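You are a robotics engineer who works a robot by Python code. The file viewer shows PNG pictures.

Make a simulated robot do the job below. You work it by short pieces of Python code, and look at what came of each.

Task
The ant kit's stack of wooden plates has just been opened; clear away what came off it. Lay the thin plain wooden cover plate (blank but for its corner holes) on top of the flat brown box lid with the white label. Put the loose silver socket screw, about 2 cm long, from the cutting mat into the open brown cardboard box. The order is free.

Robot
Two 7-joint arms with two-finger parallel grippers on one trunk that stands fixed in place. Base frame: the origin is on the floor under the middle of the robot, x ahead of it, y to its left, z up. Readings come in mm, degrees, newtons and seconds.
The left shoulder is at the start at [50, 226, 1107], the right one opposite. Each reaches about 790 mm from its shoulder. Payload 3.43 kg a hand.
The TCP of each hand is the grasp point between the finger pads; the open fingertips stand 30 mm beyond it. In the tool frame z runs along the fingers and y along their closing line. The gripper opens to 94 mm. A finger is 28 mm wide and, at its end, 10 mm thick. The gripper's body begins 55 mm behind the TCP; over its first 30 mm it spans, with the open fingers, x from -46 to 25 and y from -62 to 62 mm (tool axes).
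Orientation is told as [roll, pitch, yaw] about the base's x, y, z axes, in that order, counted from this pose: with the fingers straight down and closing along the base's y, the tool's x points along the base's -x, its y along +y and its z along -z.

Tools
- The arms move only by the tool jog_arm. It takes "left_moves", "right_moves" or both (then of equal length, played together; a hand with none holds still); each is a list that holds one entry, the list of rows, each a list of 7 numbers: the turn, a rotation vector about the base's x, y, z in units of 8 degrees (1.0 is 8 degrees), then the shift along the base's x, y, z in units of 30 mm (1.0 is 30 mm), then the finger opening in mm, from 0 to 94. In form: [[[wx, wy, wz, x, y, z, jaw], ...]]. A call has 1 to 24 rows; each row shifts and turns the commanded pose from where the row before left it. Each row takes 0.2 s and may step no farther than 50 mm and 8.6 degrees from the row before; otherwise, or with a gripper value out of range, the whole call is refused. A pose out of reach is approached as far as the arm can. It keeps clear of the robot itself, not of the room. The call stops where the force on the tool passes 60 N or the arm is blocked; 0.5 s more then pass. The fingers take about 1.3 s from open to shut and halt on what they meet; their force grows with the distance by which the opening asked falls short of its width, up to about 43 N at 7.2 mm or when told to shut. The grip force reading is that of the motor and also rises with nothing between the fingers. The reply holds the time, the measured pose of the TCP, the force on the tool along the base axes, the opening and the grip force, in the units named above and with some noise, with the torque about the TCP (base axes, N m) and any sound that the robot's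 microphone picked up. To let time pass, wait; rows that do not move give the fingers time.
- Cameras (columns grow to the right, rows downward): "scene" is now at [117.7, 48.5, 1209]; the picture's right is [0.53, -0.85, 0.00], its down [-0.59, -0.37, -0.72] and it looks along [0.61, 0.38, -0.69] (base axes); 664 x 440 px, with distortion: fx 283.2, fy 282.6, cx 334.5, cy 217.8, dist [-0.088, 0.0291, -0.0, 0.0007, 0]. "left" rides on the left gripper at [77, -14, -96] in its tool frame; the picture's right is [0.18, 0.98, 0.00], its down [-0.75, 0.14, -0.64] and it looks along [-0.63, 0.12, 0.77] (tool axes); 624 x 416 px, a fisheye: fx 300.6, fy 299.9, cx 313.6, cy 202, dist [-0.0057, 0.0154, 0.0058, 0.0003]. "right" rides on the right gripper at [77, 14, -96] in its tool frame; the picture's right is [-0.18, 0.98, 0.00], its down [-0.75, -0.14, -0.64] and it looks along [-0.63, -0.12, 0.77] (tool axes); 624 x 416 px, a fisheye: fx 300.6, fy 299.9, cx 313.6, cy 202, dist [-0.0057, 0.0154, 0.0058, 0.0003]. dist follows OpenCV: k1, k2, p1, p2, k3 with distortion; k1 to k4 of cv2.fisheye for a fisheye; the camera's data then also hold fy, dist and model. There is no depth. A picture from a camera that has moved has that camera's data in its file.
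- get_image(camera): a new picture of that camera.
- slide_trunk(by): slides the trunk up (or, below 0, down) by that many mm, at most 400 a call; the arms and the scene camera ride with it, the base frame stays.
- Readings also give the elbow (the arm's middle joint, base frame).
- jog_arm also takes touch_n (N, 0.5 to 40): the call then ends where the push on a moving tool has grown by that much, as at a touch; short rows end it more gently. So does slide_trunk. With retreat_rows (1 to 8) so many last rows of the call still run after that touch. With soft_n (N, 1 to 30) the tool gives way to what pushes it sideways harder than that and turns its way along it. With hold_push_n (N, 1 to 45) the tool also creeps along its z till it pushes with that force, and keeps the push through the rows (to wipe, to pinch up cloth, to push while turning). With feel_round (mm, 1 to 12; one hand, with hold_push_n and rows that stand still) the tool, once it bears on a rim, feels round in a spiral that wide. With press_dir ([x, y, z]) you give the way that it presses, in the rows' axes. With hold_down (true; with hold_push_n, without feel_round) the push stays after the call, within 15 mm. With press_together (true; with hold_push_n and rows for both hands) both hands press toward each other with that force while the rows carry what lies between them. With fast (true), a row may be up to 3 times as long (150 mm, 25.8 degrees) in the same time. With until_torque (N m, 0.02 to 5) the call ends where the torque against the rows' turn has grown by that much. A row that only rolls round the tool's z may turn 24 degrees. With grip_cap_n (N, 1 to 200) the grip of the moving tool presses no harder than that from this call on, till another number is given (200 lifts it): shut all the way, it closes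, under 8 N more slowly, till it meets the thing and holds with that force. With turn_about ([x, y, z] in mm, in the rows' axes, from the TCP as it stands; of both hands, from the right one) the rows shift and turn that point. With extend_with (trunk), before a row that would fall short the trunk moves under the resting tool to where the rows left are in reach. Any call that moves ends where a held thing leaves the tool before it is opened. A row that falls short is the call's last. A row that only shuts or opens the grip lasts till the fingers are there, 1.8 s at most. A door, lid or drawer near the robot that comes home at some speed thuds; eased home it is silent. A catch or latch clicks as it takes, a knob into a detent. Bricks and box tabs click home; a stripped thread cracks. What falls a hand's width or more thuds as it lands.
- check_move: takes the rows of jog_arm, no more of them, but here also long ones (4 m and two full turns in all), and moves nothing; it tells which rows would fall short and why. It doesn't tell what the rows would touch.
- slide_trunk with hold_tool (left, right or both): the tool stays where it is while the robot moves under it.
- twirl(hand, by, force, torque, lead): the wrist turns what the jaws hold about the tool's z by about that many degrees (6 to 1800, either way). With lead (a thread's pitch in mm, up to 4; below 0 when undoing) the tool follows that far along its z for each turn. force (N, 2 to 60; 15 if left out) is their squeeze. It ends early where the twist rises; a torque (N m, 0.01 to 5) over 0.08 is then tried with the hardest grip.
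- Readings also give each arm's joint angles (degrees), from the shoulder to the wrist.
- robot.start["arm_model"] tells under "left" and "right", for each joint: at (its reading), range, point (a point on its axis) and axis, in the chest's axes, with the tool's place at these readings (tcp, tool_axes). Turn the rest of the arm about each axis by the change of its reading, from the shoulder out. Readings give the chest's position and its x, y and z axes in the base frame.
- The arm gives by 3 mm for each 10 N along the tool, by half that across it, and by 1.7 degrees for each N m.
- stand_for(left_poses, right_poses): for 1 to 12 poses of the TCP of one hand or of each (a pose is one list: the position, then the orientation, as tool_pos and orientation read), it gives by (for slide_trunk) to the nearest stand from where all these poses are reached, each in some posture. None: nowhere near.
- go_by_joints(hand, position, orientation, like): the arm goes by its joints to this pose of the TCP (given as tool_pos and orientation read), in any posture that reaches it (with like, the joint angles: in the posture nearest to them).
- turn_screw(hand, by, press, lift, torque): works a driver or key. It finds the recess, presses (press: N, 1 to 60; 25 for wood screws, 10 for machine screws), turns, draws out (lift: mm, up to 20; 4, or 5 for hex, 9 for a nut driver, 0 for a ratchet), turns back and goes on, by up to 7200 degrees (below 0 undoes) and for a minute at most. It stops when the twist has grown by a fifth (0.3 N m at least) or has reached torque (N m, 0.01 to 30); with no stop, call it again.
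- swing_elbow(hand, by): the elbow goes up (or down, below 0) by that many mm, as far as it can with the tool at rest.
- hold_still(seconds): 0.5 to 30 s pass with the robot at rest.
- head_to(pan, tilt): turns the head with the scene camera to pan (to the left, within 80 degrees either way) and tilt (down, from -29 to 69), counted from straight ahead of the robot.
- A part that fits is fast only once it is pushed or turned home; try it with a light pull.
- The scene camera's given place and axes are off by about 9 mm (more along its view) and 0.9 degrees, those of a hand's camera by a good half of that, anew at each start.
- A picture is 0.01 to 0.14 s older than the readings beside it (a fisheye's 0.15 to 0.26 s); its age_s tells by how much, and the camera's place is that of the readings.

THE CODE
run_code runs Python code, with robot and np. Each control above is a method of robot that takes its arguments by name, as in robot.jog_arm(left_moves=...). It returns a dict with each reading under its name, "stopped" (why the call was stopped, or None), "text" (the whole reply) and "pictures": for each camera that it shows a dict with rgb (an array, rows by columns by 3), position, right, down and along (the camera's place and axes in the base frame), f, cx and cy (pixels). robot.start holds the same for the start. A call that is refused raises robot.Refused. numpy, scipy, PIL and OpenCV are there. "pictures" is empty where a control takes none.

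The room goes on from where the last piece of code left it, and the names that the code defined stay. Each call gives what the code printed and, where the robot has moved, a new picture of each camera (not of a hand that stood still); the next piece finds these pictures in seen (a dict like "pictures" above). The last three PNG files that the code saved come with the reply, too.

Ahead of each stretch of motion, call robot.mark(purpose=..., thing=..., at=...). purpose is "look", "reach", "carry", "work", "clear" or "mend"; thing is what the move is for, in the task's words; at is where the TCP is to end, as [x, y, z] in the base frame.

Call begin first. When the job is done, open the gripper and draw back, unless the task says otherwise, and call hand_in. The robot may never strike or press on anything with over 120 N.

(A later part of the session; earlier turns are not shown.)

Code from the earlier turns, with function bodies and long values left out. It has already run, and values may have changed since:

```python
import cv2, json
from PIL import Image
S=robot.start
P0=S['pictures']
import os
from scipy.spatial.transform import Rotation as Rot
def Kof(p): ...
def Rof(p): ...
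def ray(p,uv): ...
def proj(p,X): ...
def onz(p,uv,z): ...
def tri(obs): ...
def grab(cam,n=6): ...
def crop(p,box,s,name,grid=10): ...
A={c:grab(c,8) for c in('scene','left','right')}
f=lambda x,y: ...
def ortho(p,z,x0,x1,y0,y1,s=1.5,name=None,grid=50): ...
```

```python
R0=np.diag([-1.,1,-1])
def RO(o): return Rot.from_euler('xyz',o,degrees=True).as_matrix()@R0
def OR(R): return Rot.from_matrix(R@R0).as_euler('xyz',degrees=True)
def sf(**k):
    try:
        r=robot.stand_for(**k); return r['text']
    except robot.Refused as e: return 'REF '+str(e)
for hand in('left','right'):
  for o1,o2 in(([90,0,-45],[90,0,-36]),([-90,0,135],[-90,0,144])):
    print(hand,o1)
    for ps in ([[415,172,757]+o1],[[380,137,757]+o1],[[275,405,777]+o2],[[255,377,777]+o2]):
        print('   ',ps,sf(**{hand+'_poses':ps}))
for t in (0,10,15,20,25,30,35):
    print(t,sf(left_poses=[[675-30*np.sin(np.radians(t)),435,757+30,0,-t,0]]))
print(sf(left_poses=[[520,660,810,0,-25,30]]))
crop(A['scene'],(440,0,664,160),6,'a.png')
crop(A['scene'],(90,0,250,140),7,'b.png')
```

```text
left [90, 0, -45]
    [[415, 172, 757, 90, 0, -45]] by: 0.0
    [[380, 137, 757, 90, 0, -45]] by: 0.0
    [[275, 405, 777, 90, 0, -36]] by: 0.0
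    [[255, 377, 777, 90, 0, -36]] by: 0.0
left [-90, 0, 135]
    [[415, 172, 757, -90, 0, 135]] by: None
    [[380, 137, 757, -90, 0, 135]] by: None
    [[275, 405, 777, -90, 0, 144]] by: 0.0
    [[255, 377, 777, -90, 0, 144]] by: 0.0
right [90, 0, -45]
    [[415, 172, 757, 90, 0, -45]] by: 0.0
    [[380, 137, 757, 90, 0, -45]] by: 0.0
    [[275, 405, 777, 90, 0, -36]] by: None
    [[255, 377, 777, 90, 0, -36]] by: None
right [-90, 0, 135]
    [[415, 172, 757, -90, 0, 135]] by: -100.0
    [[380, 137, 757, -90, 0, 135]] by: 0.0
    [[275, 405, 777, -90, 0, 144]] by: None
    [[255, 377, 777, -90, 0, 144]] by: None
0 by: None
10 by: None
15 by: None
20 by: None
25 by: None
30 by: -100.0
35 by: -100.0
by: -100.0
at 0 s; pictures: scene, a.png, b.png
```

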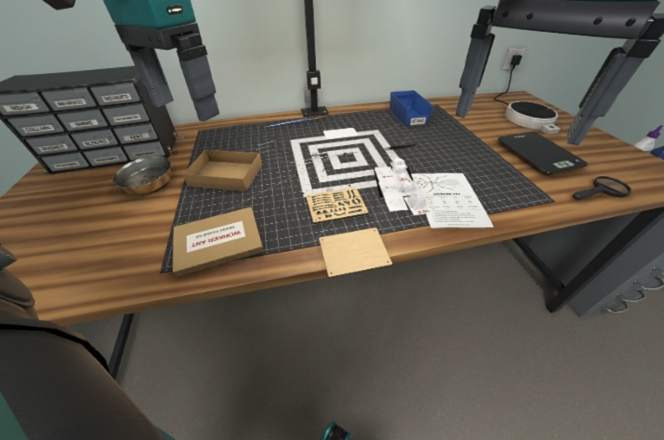

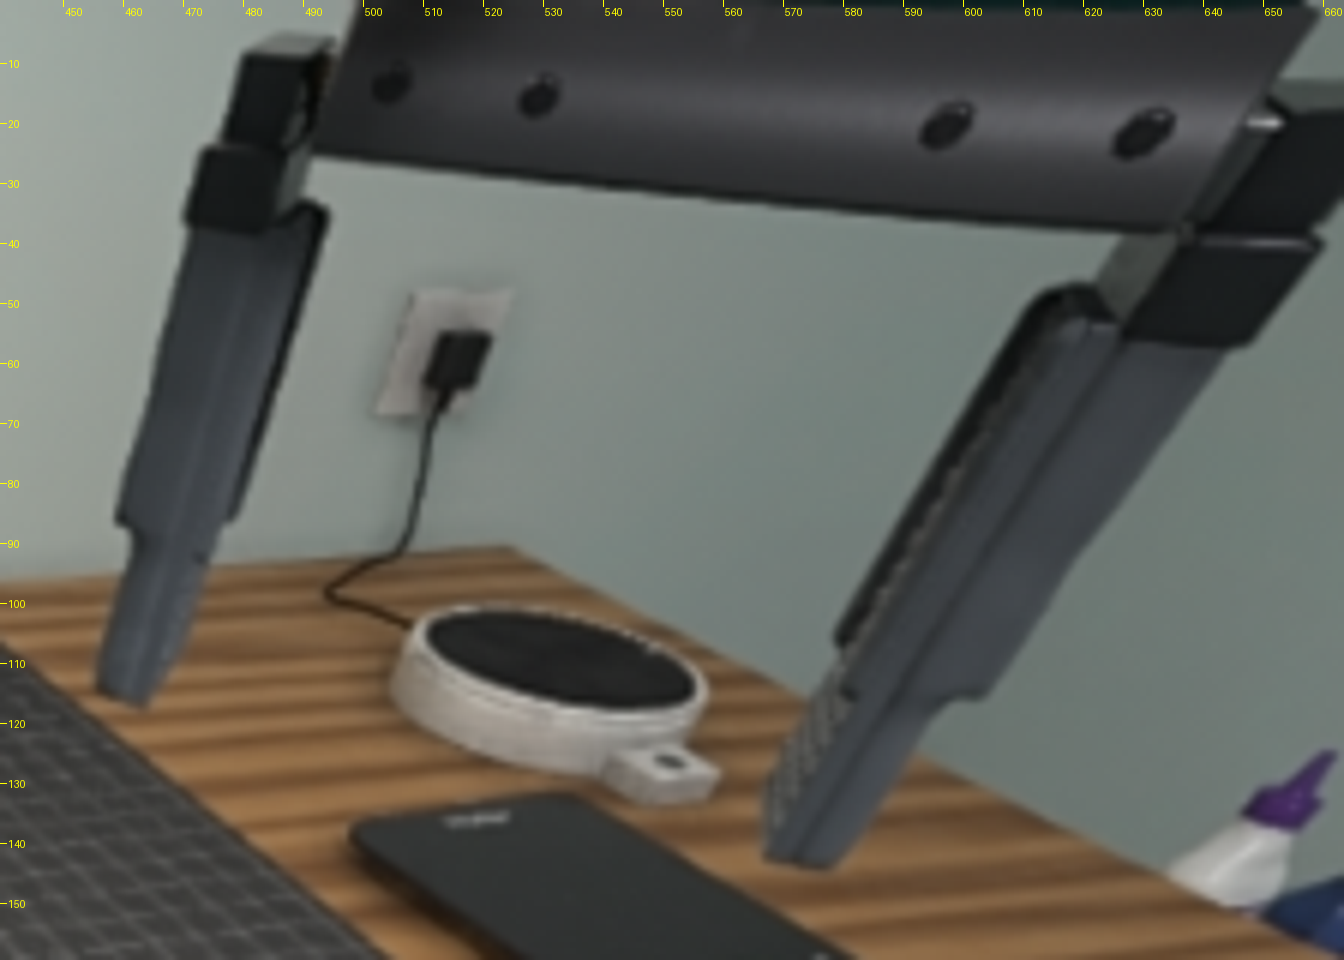

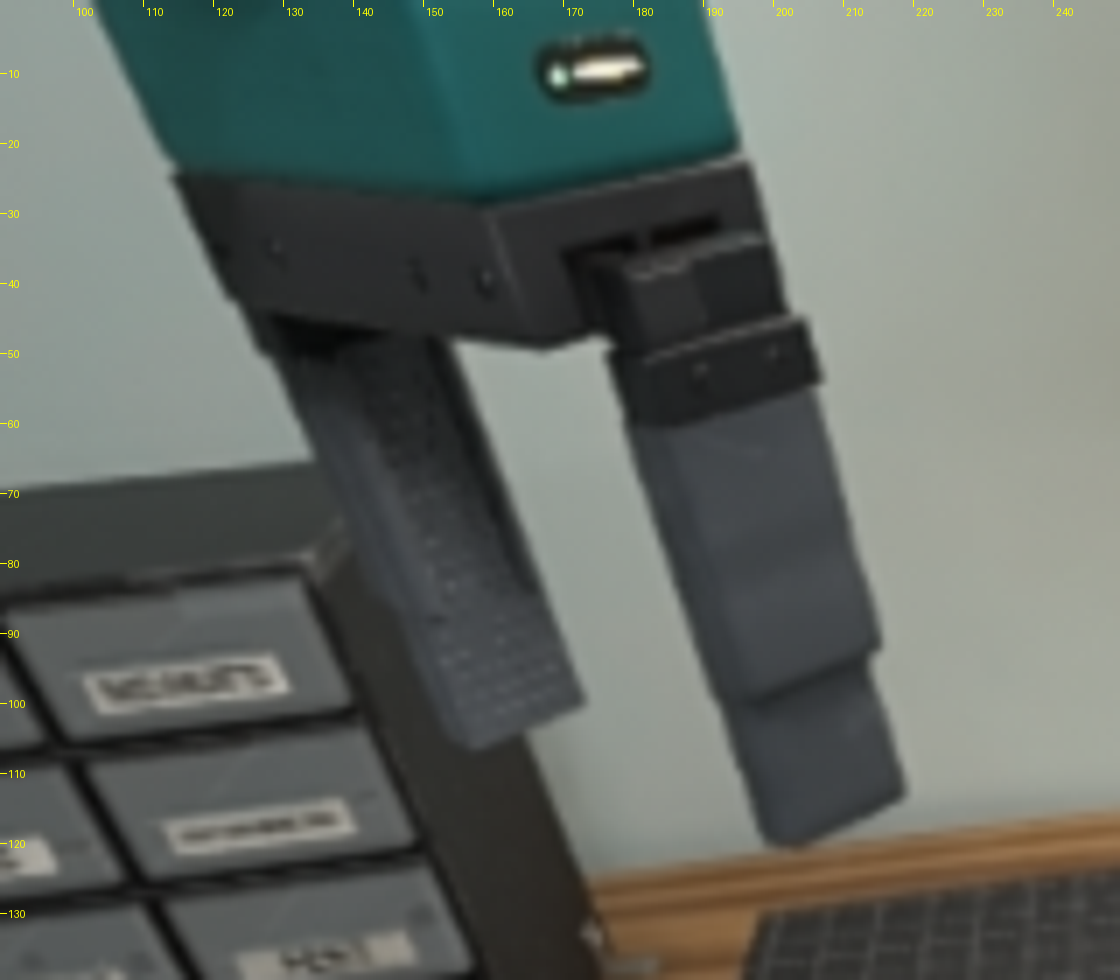

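```python
from scipy.optimize import least_squares
AM=S['arm_model']
def fk(hand,q,chest):
    m=AM[hand]; R=np.eye(3); t=np.zeros(3); pts=[]
    for i in range(7):
        p=np.array(m['point'][i]); a=np.array(m['axis'][i]); a=a/np.linalg.norm(a)
        pts.append(R@p+t+chest)
        Ri=Rot.from_rotvec(a*np.radians(q[i]-m['at'][i])).as_matrix()
        t=R@(p-Ri@p)+t; R=R@Ri
    return R@np.array(m['tcp'])+t+chest, R@np.array(m['tool_axes']).T, np.array(pts)
def ik(hand,P,R,chest,q0,w=0.01):
    rg=np.array(AM[hand]['range'])
    def res(q):
        p,r,_=fk(hand,q,chest); return np.r_[p-P,200*Rot.from_matrix(r@R.T).as_rotvec(),w*(q-q0)]
    s=least_squares(res,np.clip(q0,rg[:,0]+.1,rg[:,1]-.1),bounds=(rg[:,0],rg[:,1]))
    return s.x,np.linalg.norm(s.fun[:6])
rng=np.random.default_rng(0)
rg=np.array(AM['left']['range'])
for dz in (0,-120):
  ch=np.array([0.1,1,1107.8+dz])
  for P,o in (([390,147,757],[90,0,-45]),([265,395,777],[90,0,-36])):
    print(dz,P,o)
    out=[]
    for i in range(14):
        q,e=ik('left',np.array(P,float),RO(o),ch,rng.uniform(rg[:,0],rg[:,1]))
        if e<1: out.append((q,fk('left',q,ch)[2][3]))
    for q,el in sorted(out,key=lambda a:a[1][2]): print('   ',q,el)
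def chk(P0_,R0_,way,jaw=40):
    rows=[];P=np.array(P0_,float);R=R0_
    for p,o in way:
        Rn=RO(o) if np.shape(o)==(3,) else o
        rows.append(list(np.degrees(Rot.from_matrix(Rn@R.T).as_rotvec())/8)+list((np.array(p)-P)/30)+[jaw]);P=np.array(p,float);R=Rn
    try: return robot.check_move(left_moves=[[[float(v) for v in r] for r in rows]])['text']
    except robot.Refused as e: return 'REF '+str(e)
for dz in(0,120):
    print(chk(S['left_tool_pos'],RO(S['left_orientation']),[([385,150,850+dz],[80,0,-45]),([385,142,757+dz],[90,0,-45]),([415,172,757+dz],[90,0,-45]),([415,172,800+dz],[90,0,-45]),([275,405,800+dz],[90,0,-36]),([275,405,777+dz],[90,0,-36]),([255,377,777+dz],[90,0,-36])]))
```

```text
0 [390, 147, 757] [90, 0, -45]
    [ -15.2  -17.8  -21.9   87.6   63.6   67.3 -169.2] [ -7.4 126.6 826. ]
    [  19.    13.7  -75.1   87.6  116.9  115.  -169. ] [152.5 280.1 826. ]
    [  19.    13.7  -75.2   87.5  -63.1 -115.    11. ] [152.5 280.  826. ]
    [ -15.4  -18.3  -21.3   87.5 -117.1  -66.8   11.1] [ -8.1 124.1 827. ]
0 [265, 395, 777] [90, 0, -36]
    [ -38.4  -11.4   10.5  116.9 -107.5  -41.    19.8] [-119.9  170.1  861.6]
    [ -35.2  -23.    19.2  116.9 -122.1  -29.7   28.7] [-97.1 113.9 866.2]
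    [ -35.2  -23.    19.2  117.    58.    29.7 -151.4] [-97.1 113.9 866.2]
    [-34.5  32.5 -20.7 116.9 -78.1 -86.4  17.4] [-81.7 384.1 883. ]
    [-29.4  41.2 -30.  116.9 -72.4 -95.9  19.9] [-50.3 419.1 894.3]
    [ 156.6  132.6  141.   117.   112.6  103.2 -157.5] [-21.  441.9 904.5]
    [ 170.   124.9  123.1  117.   121.2  113.6 -151.9] [ 28.2 466.1 921. ]
    [  -7.6   55.9  -59.9  116.9  -57.5 -115.    29.1] [ 35.6 468.5 923.3]
-120 [390, 147, 757] [90, 0, -45]
    [ -1.4   1.  -45.9 110.   89.4  90.8 161.7] [ 56.7 217.5 683.5]
    [ 12.6  11.5 -60.3 110.  101.8 108.6 163.4] [125.5 270.1 696. ]
    [  18.5   14.3  -66.3  109.9  -73.1 -115.   -14.8] [152.5 284.1 706.8]
    [  18.5   14.3  -66.3  109.9  -73.1 -115.   -14.8] [152.5 284.1 706.8]
    [ -19.1  -23.   -27.1  109.9 -113.2  -60.9  -11.9] [-23.7  99.5 721.1]
    [ -19.1  -23.   -27.1  109.9 -113.2  -60.9  -11.9] [-23.7  99.5 721.1]
-120 [265, 395, 777] [90, 0, -36]
    [-38.7 -23.   13.9 141.5  96.5  28.4 163.1] [-110.9  112.3  756. ]
    [-38.7 -23.   13.9 141.5  96.5  28.4 163.1] [-110.9  112.3  756. ]
    [-42.6  15.7  -2.3 141.5 103.   68.  172. ] [-133.3  307.9  758.7]
    [-42.6  15.7  -2.4 141.5 103.   68.  172. ] [-133.2  308.1  758.7]
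    [-41.1  29.7  -8.5 141.4 -73.6 -82.   -4.2] [-109.4  374.8  774.9]
    [ -22.    62.1  -37.   141.4  -60.1 -115.     9.9] [  7.7 489.6 840.3]
    [ -22.    62.1  -37.   141.4  -60.1 -115.     9.9] [  7.7 489.6 840.3]
    [ -22.    62.1  -37.   141.4  -60.1 -115.     9.9] [  7.7 489.6 840.3]
    [ 158.   117.9  143.   141.4  -60.1 -115.     9.9] [  7.7 489.6 840.3]
    [ -22.    62.1  -37.   141.4  -60.1 -115.     9.9] [  7.7 489.6 840.3]
    [ -22.    62.1  -37.   141.4  -60.1 -115.     9.9] [  7.7 489.6 840.3]
    [ -22.    62.1  -37.   141.5  119.9  115.  -170.2] [  7.6 489.6 840.4]
left hand would fall short: row 1, 2, 3, 4, 5, 6, 7 (row 1: joint 1, 2 at its end (1 is at the shoulder); short by 130.0 mm and 32.0 degrees; another posture of the arm reaches the last pose; with extend_with the robot looks for a place from which the rows are in reach)
left hand would fall short: row 1, 2, 3, 4, 5, 6, 7 (row 1: joint 2, 6 at its end (1 is at the shoulder); short by 92.0 mm and 27.0 degrees; another posture of the arm reaches the last pose; with extend_with the robot looks for a place from which the rows are in reach)
at 0 s; pictures: scene
```

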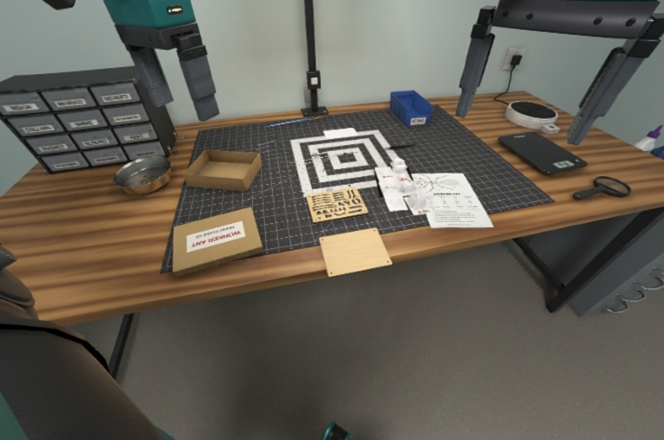

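```python
ch=np.array(S['chest position']); q0=np.array(S['left_joint angles'])
for P in ([355,112,800],[355,112,830]):
    q1,e=ik('left',np.array(P,float),RO([90,0,-45]),ch,np.array([8,9,-60,90,-75,-102,10.]))
    print(q1,e)
    for s in np.linspace(0,1,11):
        p,r,pts=fk('left',q0+s*(q1-q0),ch); print(p,r[:,2].round(2),'el',pts[3],'wr',pts[5])
crop(A['scene'],(150,135,290,285),7,'a.png')
crop(A['left'],(260,0,500,235),5,'b.png')
crop(A['right'],(520,0,624,130),8,'c.png')
```

```text
[   6.1    6.3  -64.2   95.6  -82.7 -109.4   -2.7] 0.0006142248662653987
[ 336.6  430.4 1084.7] [ 0.  0. -1.] el [  60.8  512.8 1211.3] wr [ 336.5  430.2 1274.7]
[ 343.4  490.1 1010.4] [-0.   0.1 -1. ] el [  65.8  526.8 1156.4] wr [ 350.7  463.7 1198.4]
[340.9 529.6 933.5] [-0.1  0.3 -0.9] el [  70.8  530.3 1099.8] wr [ 360.1  475.7 1114.6]
[334.9 546.7 860.6] [-0.1  0.4 -0.9] el [  75.7  523.2 1043.6] wr [ 364.3  464.9 1029.5]
[331.2 541.2 796.9] [-0.2  0.6 -0.8] el [ 80.3 505.6 989.7] wr [362.8 431.9 949.1]
[333.4 513.4 746.4] [-0.1  0.7 -0.7] el [ 84.3 478.4 940.1] wr [355.  379.  878.9]
[342.5 463.6 712. ] [ 0.   0.8 -0.6] el [ 87.6 442.5 896.4] wr [340.7 310.  823.9]
[355.8 393.1 697.3] [ 0.2  0.9 -0.5] el [ 90.1 399.3 860.2] wr [319.9 229.7 787.3]
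[367.4 305.7 705.7] [ 0.4  0.8 -0.3] el [ 91.5 350.3 832.6] wr [292.6 143.8 771.3]
[369.6 208.4 740. ] [ 0.6  0.8 -0.2] el [ 91.8 297.4 814.6] wr [259.3  57.9 775.9]
[355. 112. 800.] [0.7 0.7 0. ] el [ 91.  242.2 806.4] wr [220.7 -22.4 799.9]
[   6.8    6.5  -64.1  101.2  -84.  -110.    -8.8] 0.0009223868449510218
[ 336.6  430.4 1084.7] [ 0.  0. -1.] el [  60.8  512.8 1211.3] wr [ 336.5  430.2 1274.7]
[ 342.9  488.2 1010.4] [-0.   0.1 -1. ] el [  65.7  526.8 1156.5] wr [ 350.   460.9 1198.3]
[341.2 525.4 934.9] [-0.1  0.3 -0.9] el [  70.8  530.3 1100. ] wr [ 359.   470.1 1115.8]
[337.4 540.3 864.2] [-0.1  0.4 -0.9] el [  75.9  523.2 1043.9] wr [ 362.9  456.7 1032.9]
[336.4 532.6 803.3] [-0.1  0.6 -0.8] el [ 80.8 505.8 990.1] wr [361.3 421.9 955.7]
[341.3 502.5 755.8] [-0.1  0.7 -0.7] el [ 85.3 478.7 940.6] wr [353.7 368.  889.5]
[352.1 450.9 725.3] [ 0.1  0.8 -0.6] el [ 89.1 442.9 897. ] wr [339.7 299.  838.7]
[365.4 379.8 715. ] [ 0.2  0.8 -0.5] el [ 92.1 399.8 860.9] wr [319.2 219.9 806.5]
[375.1 293.8 728.4] [ 0.4  0.8 -0.3] el [ 94.1 350.9 833.3] wr [292.3 136.2 794.6]
[373.9 200.8 767.2] [ 0.6  0.8 -0.2] el [ 95.  298.1 815.2] wr [259.2  53.6 802.9]
[355. 112. 830.] [0.7 0.7 0. ] el [ 94.6 243.1 807. ] wr [220.7 -22.4 829.9]
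at 0 s; pictures: a.png, b.png, c.png
```

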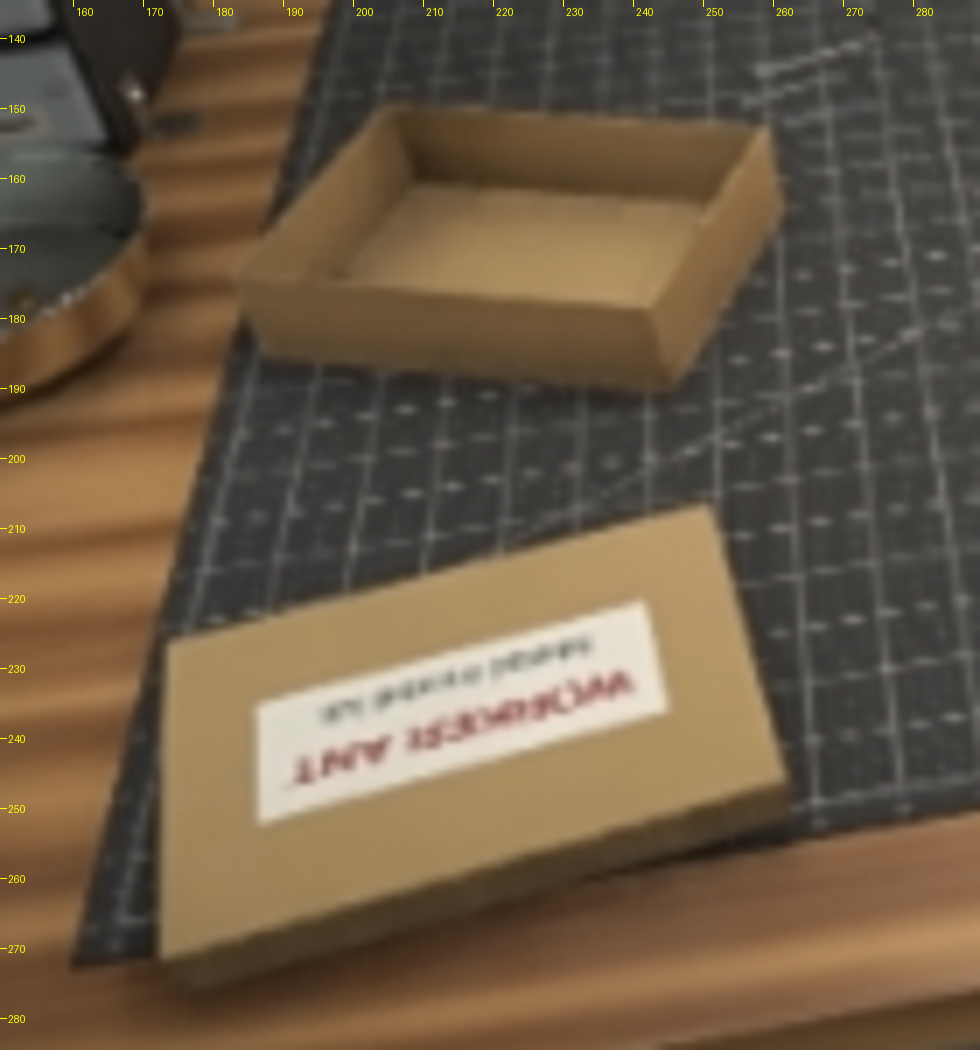

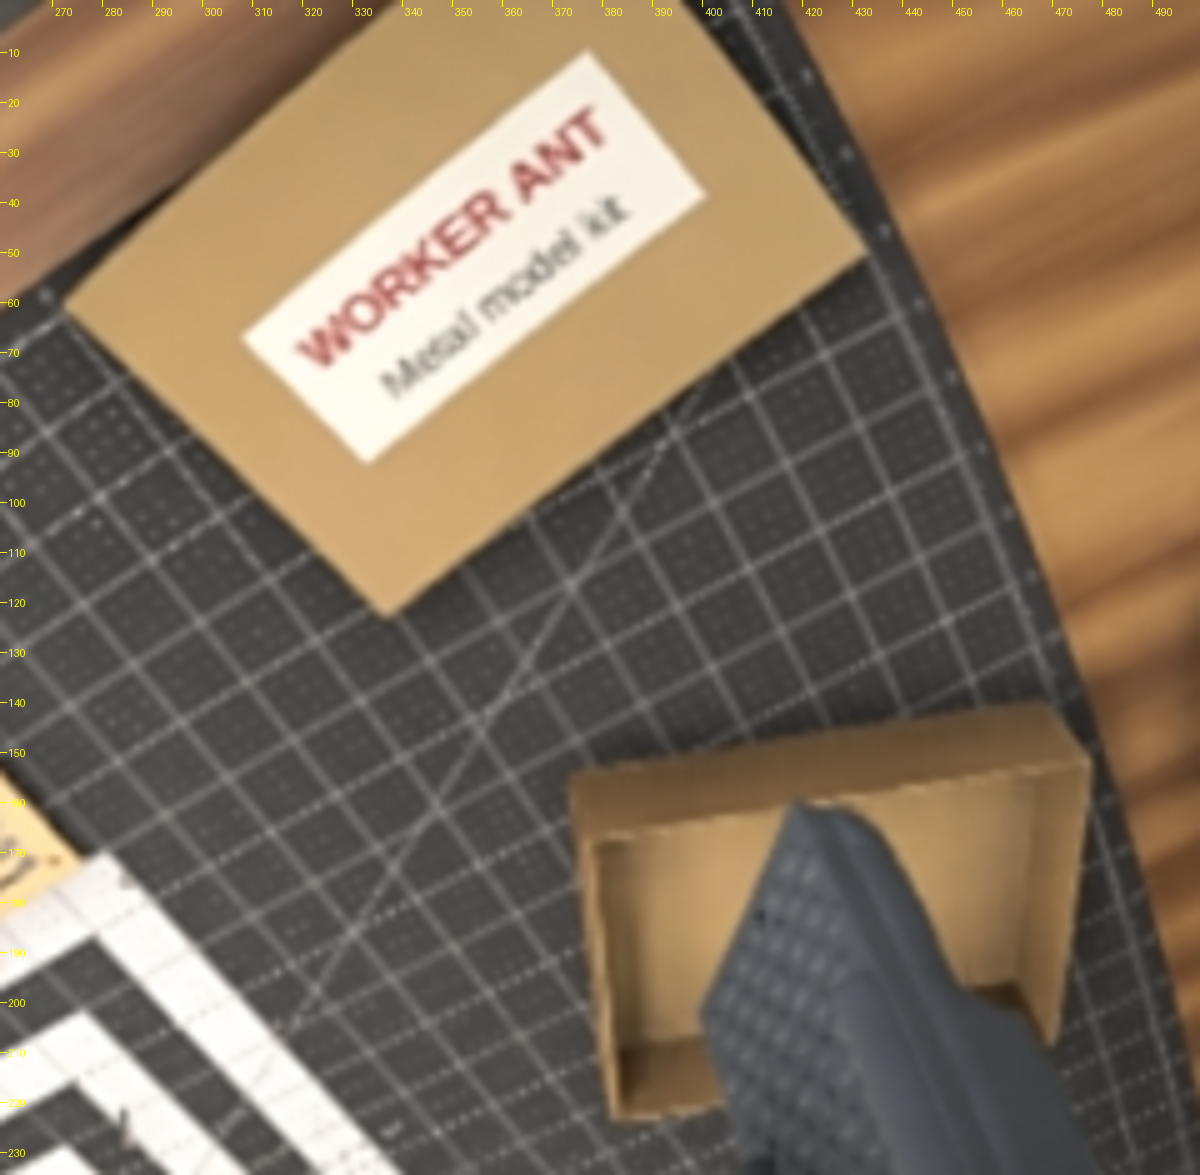

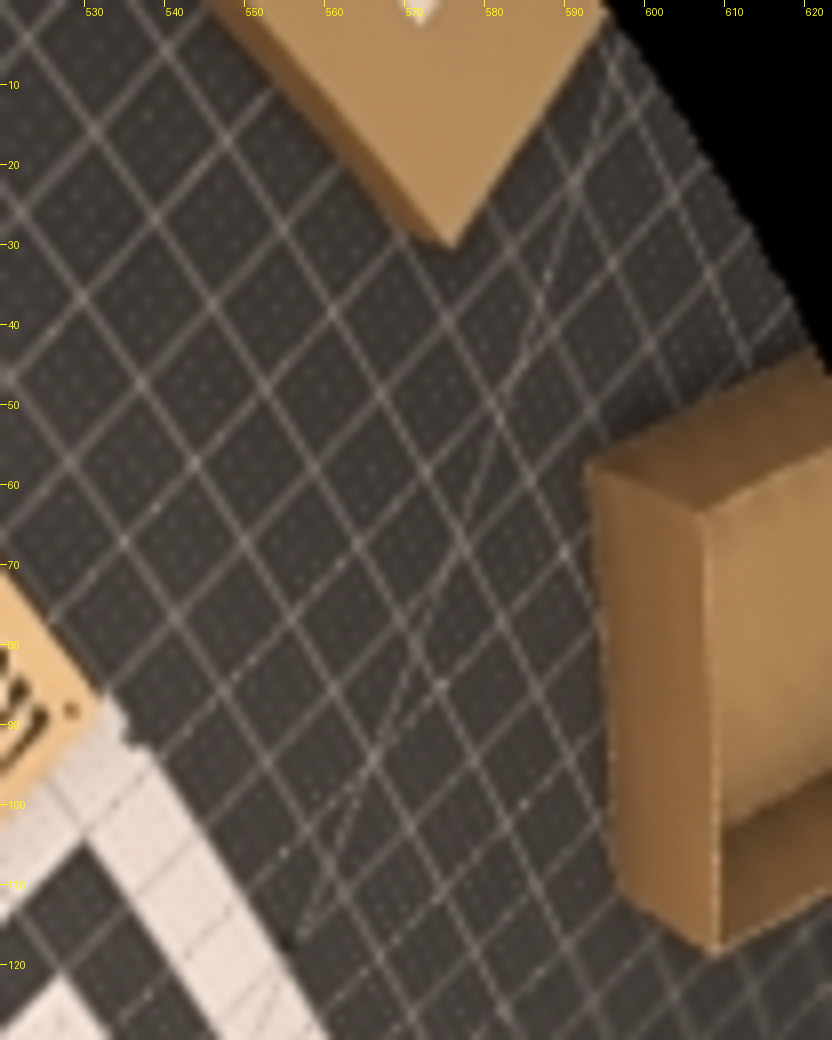

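```python
Ps,Rs=S['left_tool_pos'],RO(S['left_orientation'])
tests={
'A':[([400,330,1000],[90,0,-70]),([370,150,850],[90,0,-60]),([365,135,757],[90,0,-54])],
'B':[([400,330,1000],[60,0,-70]),([370,150,850],[90,0,-60]),([365,135,757],[90,0,-54])],
'C':[([400,330,950],[0,-60,0]),([370,150,850],[90,0,-70]),([365,135,757],[90,0,-54])],
'D':[([380,250,880],[90,0,-90]),([360,150,800],[90,0,-70]),([365,135,757],[90,0,-54])],
'E':[([380,300,900],[0,-80,0]),([360,170,840],[90,0,-90]),([365,135,757],[90,0,-54])],
'F':[([350,200,850],[90,0,-80]),([365,135,757],[90,0,-54])],
}
for k,w in tests.items(): print(k,chk(Ps,Rs,w))
```

```text
A left hand would fall short: row 1, 2, 3 (row 1: joint 4 at its end (1 is at the shoulder); short by 67.0 mm and 51.0 degrees; another posture of the arm reaches the last pose; with extend_with the robot looks for a place from which the rows are in reach)
B left hand would fall short: row 1, 2, 3 (row 1: joint 4 at its end (1 is at the shoulder); short by 30.0 mm and 19.0 degrees; another posture of the arm reaches the last pose; with extend_with the robot looks for a place from which the rows are in reach)
C left hand would fall short: row 2, 3 (row 2: joint 4 at its end (1 is at the shoulder); short by 209.0 mm and 90.0 degrees; another posture of the arm reaches the last pose; with extend_with the robot looks for a place from which the rows are in reach)
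D left hand would fall short: row 1, 2, 3 (row 1: joint 4 at its end (1 is at the shoulder); short by 169.0 mm and 74.0 degrees; another posture of the arm reaches the last pose; with extend_with the robot looks for a place from which the rows are in reach)
E left hand would fall short: row 1, 2, 3 (row 1: joint 4 at its end (1 is at the shoulder); short by 103.0 mm and 36.0 degrees; another posture of the arm reaches the last pose; with extend_with the robot looks for a place from which the rows are in reach)
F left hand would fall short: row 1, 2 (row 1: joint 4 at its end (1 is at the shoulder); short by 212.0 mm and 74.0 degrees; another posture of the arm reaches the last pose; with extend_with the robot looks for a place from which the rows are in reach)
at 0 s; pictures: scene
```

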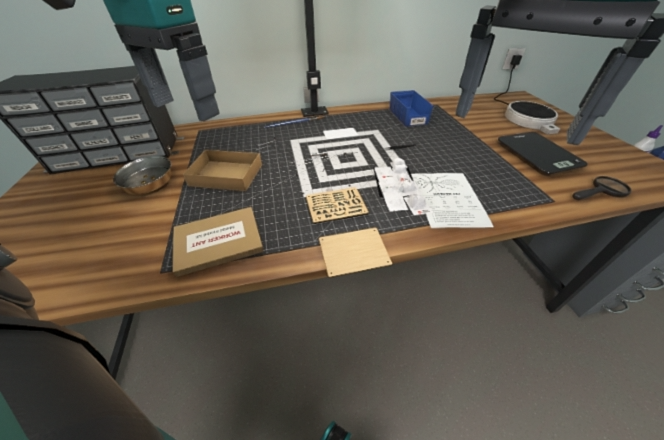

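```python
dz=125
pre=[([640,430,860+dz],[0,-27,10]),([674,435,790+dz],[0,-27,10]),([650,440,860+dz],[0,-27,10]),([520,650,860+dz],[0,-27,25]),([520,650,800+dz],[0,-27,25]),([510,640,880+dz],[0,-27,25])]
print(chk(Ps,Rs,pre))
tests={
'A':[([450,330,920],[60,-10,-40]),([370,150,830],[90,0,-54]),([365,135,757],[90,0,-54])],
'B':[([370,150,850],[90,0,-54]),([365,135,757],[90,0,-54])],
'C':[([370,150,850],[90,0,-45]),([375,130,757],[90,0,-45])],
}
for k,w in tests.items():
    y=w[-1][1][2]
    print(k,chk(Ps,Rs,pre+w+[([415,172,757],[90,0,y]),([415,172,800],[90,0,y]),([275,405,800],[90,0,y+9]),([275,405,777],[90,0,y+9]),([245,370,777],[90,0,y+9])]))
for t in (18,20,22,24,26):
    tt=np.radians(t)
    print(t,chk(Ps,Rs,[([675-30*np.sin(tt)+14*np.cos(tt),435,757+30*np.cos(tt)+14*np.sin(tt)+dz],[0,-t,10])]))
```

```text
left hand would fall short: row 2 (row 2: joint 1, 2 at its end (1 is at the shoulder); short by 30.0 mm and 0.0 degrees; another posture of the arm reaches the last pose; with extend_with the robot looks for a place from which the rows are in reach)
A left hand would fall short: row 2, 8, 9, 10, 11, 12, 13, 14 (row 2: joint 1, 2 at its end (1 is at the shoulder); short by 30.0 mm and 0.0 degrees; another posture of the arm reaches the last pose; with extend_with the robot looks for a place from which the rows are in reach)
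B left hand would fall short: row 2, 7, 8, 9, 10, 11, 12, 13 (row 2: joint 1, 2 at its end (1 is at the shoulder); short by 30.0 mm and 0.0 degrees; another posture of the arm reaches the last pose; with extend_with the robot looks for a place from which the rows are in reach)
C left hand would fall short: row 2, 7, 8, 9, 10, 11, 12, 13 (row 2: joint 1, 2 at its end (1 is at the shoulder); short by 30.0 mm and 0.0 degrees; another posture of the arm reaches the last pose; with extend_with the robot looks for a place from which the rows are in reach)
18 left hand would fall short: row 1 (row 1: joint 1, 2 at its end (1 is at the shoulder); short by 57.0 mm and 3.0 degrees; no clear posture reaches the last pose from here; it does with the tool turned by [24.0, -17.0, 7.0] degrees about the base axes; with extend_with the robot looks for a place from which the rows are in reach)
20 left hand would fall short: row 1 (row 1: joint 1, 2 at its end (1 is at the shoulder); short by 49.0 mm and 3.0 degrees; another posture of the arm reaches the last pose; with extend_with the robot looks for a place from which the rows are in reach)
22 left hand would fall short: row 1 (row 1: joint 1, 2 at its end (1 is at the shoulder); short by 43.0 mm and 3.0 degrees; another posture of the arm reaches the last pose; with extend_with the robot looks for a place from which the rows are in reach)
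24 left hand would fall short: row 1 (row 1: joint 1, 2 at its end (1 is at the shoulder); short by 35.0 mm and 2.0 degrees; another posture of the arm reaches the last pose; with extend_with the robot looks for a place from which the rows are in reach)
26 left hand would fall short: row 1 (row 1: joint 1, 2 at its end (1 is at the shoulder); short by 29.0 mm and 2.0 degrees; another posture of the arm reaches the last pose; with extend_with the robot looks for a place from which the rows are in reach)
at 0 s; pictures: scene
```

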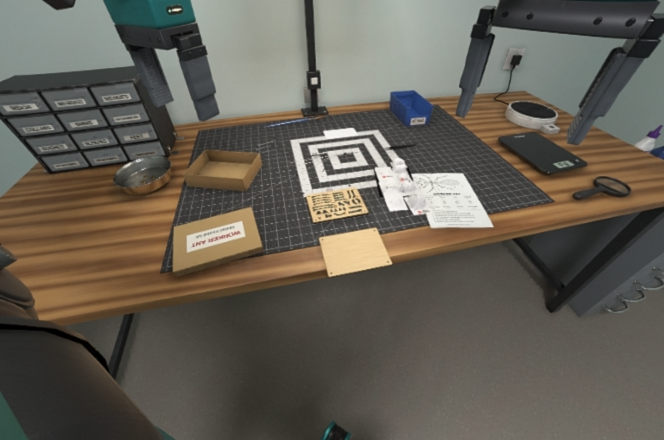

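```python
for seed in ([70,50,-80,55,80,-75,0],[55,45,-50,55,50,-85,0],[45,35,-30,55,30,-85,0]):
    q1,e=ik('left',np.array([622,427,1015.]),RO([0,-26,10]),ch,np.array(seed,float))
    print(q1,e)
    for s in np.linspace(0,1,7):
        p,r,pts=fk('left',q0+s*(q1-q0),ch); print('  ',p,r[:,2].round(2),'el',pts[3],'wr',pts[5])
```

```text
[ 89.8  50.8 -73.   63.4  72.8 -80.6  21.1] 0.001322475598034227
   [ 336.6  430.4 1084.7] [ 0.  0. -1.] el [  60.8  512.8 1211.3] wr [ 336.5  430.2 1274.7]
   [ 359.   479.3 1056.7] [ 0.1 -0.1 -1. ] el [  53.4  526.7 1159.5] wr [ 334.4  499.4 1244.1]
   [ 393.3  504.3 1017.4] [ 0.2 -0.2 -1. ] el [  70.7  530.4 1111.5] wr [ 351.8  538.  1199.7]
   [442.4 503.4 981.4] [ 0.3 -0.2 -0.9] el [ 108.6  523.9 1077.4] wr [ 390.9  542.6 1160. ]
   [502.  482.5 962.9] [ 0.3 -0.2 -0.9] el [ 159.1  507.7 1064.8] wr [ 443.9  517.  1140.5]
   [564.3 453.1 971.9] [ 0.3 -0.1 -0.9] el [ 212.1  482.6 1077. ] wr [ 497.6  469.9 1149. ]
   [ 622.  427. 1015.] [ 0.4  0.1 -0.9] el [ 256.9  450.1 1112.8] wr [ 540.   412.5 1185.8]
[ 74.   43.7 -40.   63.4  52.  -92.3  14.9] 0.0007243165514584193
   [ 336.6  430.4 1084.7] [ 0.  0. -1.] el [  60.8  512.8 1211.3] wr [ 336.5  430.2 1274.7]
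   [ 362.2  484.7 1066.5] [ 0.1 -0.1 -1. ] el [  56.9  527.3 1155.1] wr [ 332.9  495.9 1253.9]
   [ 395.5  519.  1035.1] [ 0.3 -0.1 -1. ] el [  75.6  530.  1102.1] wr [ 346.6  537.  1217.9]
   [ 441.8  527.7 1002.4] [ 0.3 -0.1 -0.9] el [ 113.9  520.6 1060.8] wr [ 381.5  548.4 1181.3]
   [499.7 511.3 981.6] [ 0.3 -0.1 -0.9] el [ 165.4  499.7 1038.1] wr [ 432.8  528.9 1158.6]
   [562.7 475.2 983.8] [ 0.4 -0.  -0.9] el [ 221.8  468.1 1037.6] wr [ 490.   481.6 1159.2]
   [ 622.  427. 1015.] [ 0.4  0.1 -0.9] el [ 274.   427.2 1059.5] wr [ 540.   412.5 1185.8]
[ 67.8  35.5 -20.3  63.4  35.7 -99.1   7.9] 0.000640238001201162
   [ 336.6  430.4 1084.7] [ 0.  0. -1.] el [  60.8  512.8 1211.3] wr [ 336.5  430.2 1274.7]
   [ 365.3  489.1 1072.4] [ 0.2 -0.  -1. ] el [  59.3  528.2 1149.1] wr [ 330.7  495.3 1259.2]
   [ 399.1  529.1 1045.5] [ 0.3 -0.1 -0.9] el [  80.8  529.1 1090.2] wr [ 342.   538.2 1226.5]
   [ 444.4  542.7 1013.9] [ 0.4 -0.1 -0.9] el [ 122.1  515.4 1043.6] wr [ 375.   552.8 1190.4]
   [501.4 527.7 991.1] [ 0.4 -0.  -0.9] el [ 176.7  488.  1016.2] wr [ 426.4  535.7 1165.4]
   [563.8 486.9 989.1] [ 0.4 -0.  -0.9] el [ 235.8  448.  1011.7] wr [ 486.   487.7 1162.4]
   [ 622.  427. 1015.] [ 0.4  0.1 -0.9] el [ 290.   397.4 1030.3] wr [ 540.   412.5 1185.8]
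at 0 s; pictures: none, as the robot has not moved
```

```python
LOG=[]
def show(r,h='left'):
    global last
    last=r
    print('stopped',r['stopped'],'| t',r.get('clock'))
    for k in ('tool_pos','orientation','wrist_force','ft_torque','gripper_width','finger_force','joint angles','elbow'):
        print(' ',k,r.get(h+'_'+k))
    print('  chest',r.get('chest position'),[ (k,r[k]) for k in r if 'sound' in k or 'heard' in k])
VIEWS=[dict(st=S,**A)]
robot.mark(purpose='reach',thing='loose silver socket screw',at=[609,424,925])
r=robot.slide_trunk(by=-110); show(r)
ch=np.array(r['chest position']); q0=np.array(r['left_joint angles'])
B={c:grab(c,6) for c in('scene','left','right')}; VIEWS.append(dict(st=r,**B))
q1,e=ik('left',np.array([609,424,925.]),RO([0,-26,10]),ch,np.array([76,45,-45,63,55,-91,15.]));print(q1,e)
r=robot.go_by_joints(hand='left',position=[609,424,925],orientation=[0,-26,10],like=[float(v) for v in q1]); show(r); print(r['text'])
C={c:grab(c,8) for c in('scene','left')}; VIEWS.append(dict(st=r,**C))
crop(C['left'],(150,30,480,300),4,'a.png',20)
```

```text
stopped None | t 1.9
  tool_pos [335.8, 429.3, 974.7]
  orientation [0.0, 0.1, 0.0]
  wrist_force [0.7, 0.5, 0.2]
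  ft_torque [0.01, 0.01, -0.02]
  gripper_width 94.1
  finger_force 0.0
  joint angles [4.9, 108.9, 12.9, 106.6, 113.6, -100.9, 20.2]
  elbow [61.8, 511.1, 1101.7]
  chest [0.2, 0.1, 996.4] []
[ 77.   46.7 -43.8  67.1  56.2 -94.2  17.5] 0.0002974476326376232
stopped None | t 4.9
  tool_pos [608.5, 424.6, 924.6]
  orientation [-0.2, -26.1, 10.1]
  wrist_force [0.0, 0.6, -0.2]
  ft_torque [0.0, 0.01, 0.04]
  gripper_width 94.1
  finger_force 0.1
  joint angles [76.1, 46.0, -41.8, 66.9, 54.8, -94.9, 17.1]
  elbow [268.0, 435.3, 957.9]
  chest [-0.7, -0.4, 996.8] []
clock: 4.9
left_tool_pos: [608.5, 424.6, 924.6]
left_orientation: [-0.2, -26.1, 10.1]
left_wrist_force: [0.0, 0.6, -0.2]
left_ft_torque: [0.0, 0.01, 0.04]
left_gripper_width: 94.1
left_finger_force: 0.1
left_joint angles: [76.1, 46.0, -41.8, 66.9, 54.8, -94.9, 17.1]
left_elbow: [268.0, 435.3, 957.9]
right_tool_pos: [445.9, 34.7, 1002.1]
right_orientation: [0.0, 0.0, 0.0]
right_wrist_force: [-0.7, 0.3, 0.1]
right_ft_torque: [0.01, 0.01, 0.0]
right_gripper_width: 94.2
right_finger_force: 0.0
right_joint angles: [112.7, 3.5, -84.8, 69.9, -70.5, 103.5, -110.3]
right_elbow: [330.6, -225.0, 1116.6]
trunk travel left (down, up): [-24.0, 242.0]
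chest position: [-0.7, -0.4, 996.8]
chest axes: [[1.0, -0.0001, 0.0], [0.0001, 1.0, 0.0], [0.0, 0.0, 1.0]]
head pan, tilt: [32.0, 43.7]
at 5 s; pictures: scene, right, left, a.png
```

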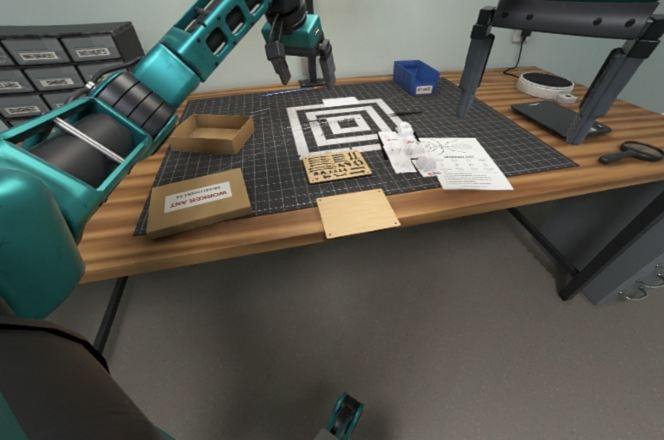

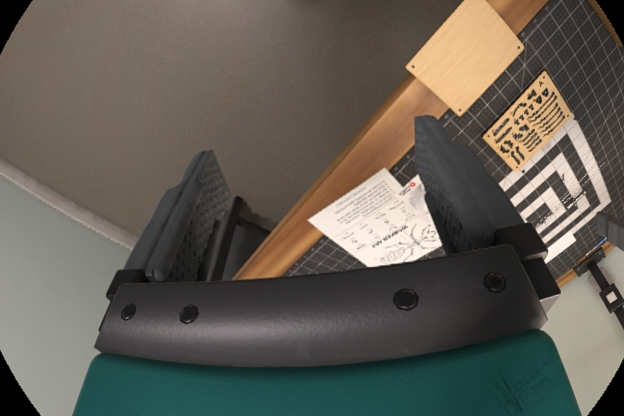

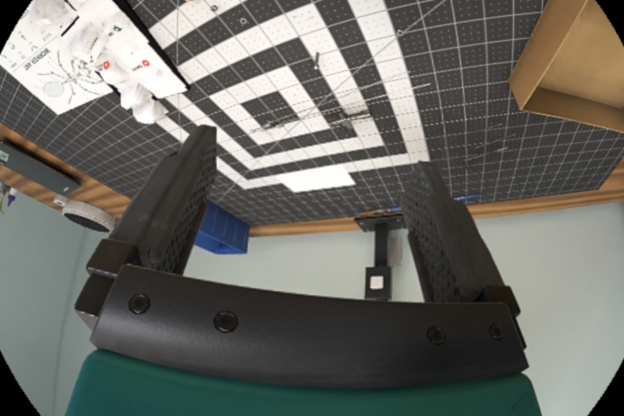

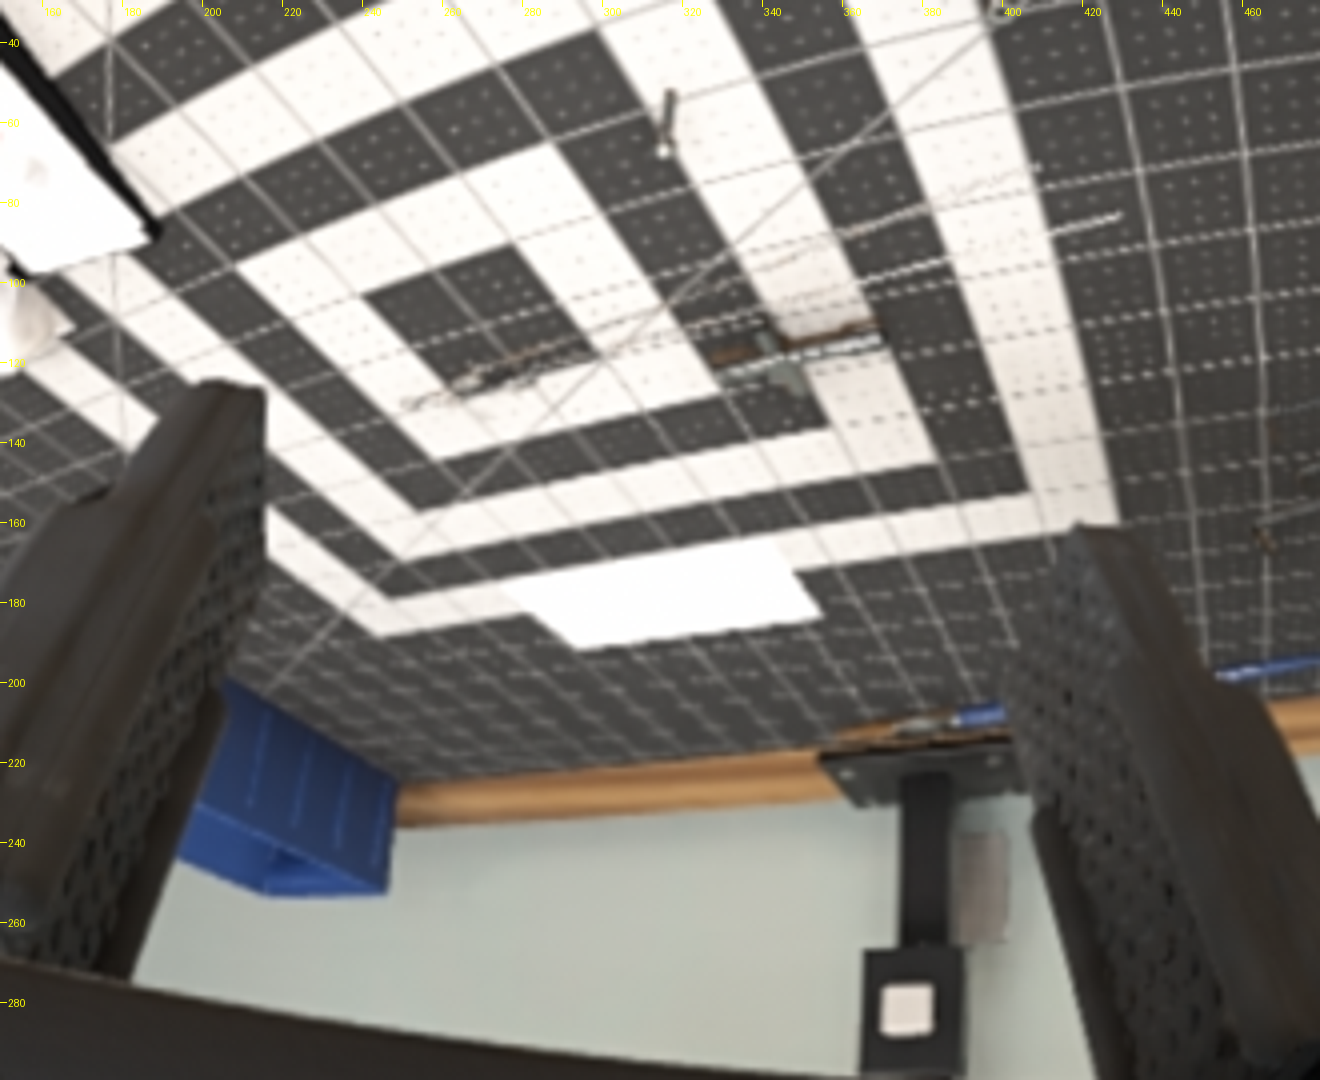

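```python
def corr(p,d):
    q=dict(p); R=Rof(p); u,_,vt=np.linalg.svd(R); R=u@vt
    q['position']=p['position']+R.T@d[:3]
    R2=Rot.from_rotvec(np.radians(d[3:])).as_matrix()@R
    q['right'],q['down'],q['along']=R2; return q
def matX(m,ij):
    ij=np.atleast_2d(ij).astype(float); a=np.radians(m[2]); e1=np.array([np.cos(a),np.sin(a),0]); e2=np.array([-np.sin(a),np.cos(a),0])
    return np.array([m[0],m[1],m[4]])+m[3]*(ij[:,:1]*e1+ij[:,1:]*e2)
def synth(I,J):
    r=np.maximum(abs(I),abs(J)); white=(r<6)&(np.floor(r)%2==1)
    im=np.where(white,235.,70.)
    ln=(abs(I-np.round(I))<.025)|(abs(J-np.round(J))<.025)
    return np.where(ln,180.,im)
def match(p,m,rad=8,thr=.8):
    g=cv2.cvtColor(p['rgb'],cv2.COLOR_RGB2GRAY).astype(np.float32); out=[]
    n=50;h=34
    for i in range(-11,10):
      for j in range(-14,16):
        X=matX(m,[i,j]); uv=proj(p,X)[0]
        if not(12<uv[0]<g.shape[1]-12 and 12<uv[1]<g.shape[0]-12): continue
        Jm=np.c_[proj(p,matX(m,[i+.1,j]))[0]-uv,proj(p,matX(m,[i,j+.1]))[0]-uv]*10
        sv=np.linalg.svd(Jm)[1]
        corner=abs(i)==abs(j) and 1<=abs(i)<=6
        if max(abs(i),abs(j))<=6 and not corner: continue
        if sv[1]<(3.5 if corner else 7): continue
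        a=np.arange(-h-rad*2,h+rad*2+1)/n; I,J=np.meshgrid(i+a,j+a,indexing='ij')
        U=proj(p,matX(m,np.c_[I.ravel(),J.ravel()])).reshape(len(a),len(a),2).astype(np.float32)
        pa=cv2.remap(g,U[...,0],U[...,1],cv2.INTER_CUBIC)
        T=cv2.GaussianBlur(synth(I,J).astype(np.float32),(0,0),max(1,.7*n/np.sqrt(sv[0]*sv[1])))[rad*2:-rad*2,rad*2:-rad*2]
        M=cv2.matchTemplate(pa,T,cv2.TM_CCOEFF_NORMED); k=np.unravel_index(M.argmax(),M.shape)
        if M.max()<(thr+.1 if corner else thr) or min(k)==0 or max(k)==M.shape[0]-1: continue
        sp=lambda a,b,c:(a-c)/(2*(a-2*b+c))
        d=np.array([k[0]+sp(*M[k[0]-1:k[0]+2,k[1]]),k[1]+sp(*M[k[0],k[1]-1:k[1]+2])])-rad*2
        out.append(((i,j),proj(p,matX(m,np.array([i,j])+d/n))[0],corner))
    return out
CN=['scene','left','right']
OFF={c:np.zeros(6) for c in CN}; mat=np.array([766,413,45.,25.1,757])
def bundle(rad=8):
    global mat,OFF,OBS
    OBS=[]
    for vi,V in enumerate(VIEWS):
        for c in CN:
            if c in V:
                o=match(corr(V[c],OFF[c]),mat,rad)
                if len(o)>3: OBS.append((vi,c,np.array([a[0] for a in o]),np.array([a[1] for a in o]),np.array([.6 if a[2] else .35 for a in o])))
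    def res(x,parts=False):
        m=x[:5]; rs=[]
        for n,(vi,c,ij,uv,sg) in enumerate(OBS):
            k=CN.index(c); rs.append(((proj(corr(VIEWS[vi][c],x[5+6*k:11+6*k]+x[23+6*n:29+6*n]),matX(m,ij))-uv)/sg[:,None]).ravel())
        if parts: return rs
        pr=x[5:23]/np.r_[5,5,7,.5,.5,.5,3,3,4,.3,.3,.3,3,3,4,.3,.3,.3]
        pv=x[23:]/np.tile([.4,.4,.4,.04,.04,.04],len(OBS))
        e=np.concatenate(rs); e=np.sign(e)*np.sqrt(2*np.log1p(e*e/2))
        return np.r_[e,pr,pv]
    s=least_squares(res,np.r_[mat,np.concatenate([OFF[c] for c in CN]),np.zeros(6*len(OBS))])
    mat=s.x[:5]; OFF={c:s.x[5+6*k:11+6*k] for k,c in enumerate(CN)}
    sd=np.sqrt(np.diag(np.linalg.inv(s.jac.T@s.jac)))
    with np.printoptions(precision=2):
        print('mat',mat,sd[:5])
        for k,c in enumerate(CN): print(c,OFF[c],sd[5+6*k:11+6*k])
        print([(o[0],o[1],len(o[2]),round(float(np.median(abs(e))),2)) for o,e in zip(OBS,res(s.x,True))])
    return s
bundle(9); s=bundle(5)
cL=corr(C['left'],OFF['left'])
ortho(cL,mat[4]+2,640,720,395,475,10,'a.png',10)
ortho(cL,mat[4]+1,520,900,250,800,2.5,'b.png',50)
ortho(corr(B['left'],OFF['left']),mat[4]+1,300,800,100,800,2,'c.png',50)
```

```text
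mat [762.9  410.19  45.16  25.38 754.45] [1.28 2.07 0.08 0.07 2.39]
scene [ 0.96  1.02  1.48 -0.05  0.18 -0.35] [3.7  3.83 4.29 0.25 0.25 0.29]
left [-1.03 -4.25  3.88  0.06  0.17  0.18] [1.99 1.7  1.38 0.05 0.08 0.06]
right [-0.21  1.13  4.94 -0.01  0.29  0.5 ] [2.17 1.73 1.38 0.08 0.08 0.08]
[(0, 'scene', 9, 0.25), (0, 'left', 74, 0.25), (0, 'right', 50, 0.24), (1, 'scene', 4, 0.21), (1, 'left', 52, 0.15), (1, 'right', 36, 0.21), (2, 'scene', 4, 0.3), (2, 'left', 68, 0.23)]
mat [762.66 409.82  45.14  25.4  753.94] [1.25 2.03 0.08 0.07 2.28]
scene [ 3.75 -3.47  3.17  0.21  0.32 -0.22] [2.17 2.16 1.86 0.09 0.13 0.1 ]
left [-0.84 -4.97  3.71  0.08  0.22  0.18] [1.93 1.61 1.36 0.05 0.07 0.06]
right [-0.34  0.01  4.76  0.04  0.35  0.47] [2.1  1.63 1.36 0.06 0.07 0.07]
[(0, 'scene', 30, 0.25), (0, 'left', 73, 0.25), (0, 'right', 82, 0.24), (1, 'scene', 20, 0.21), (1, 'left', 53, 0.15), (1, 'right', 51, 0.26), (2, 'scene', 20, 0.27), (2, 'left', 94, 0.19)]
at 5 s; pictures: a.png, b.png, c.png
```

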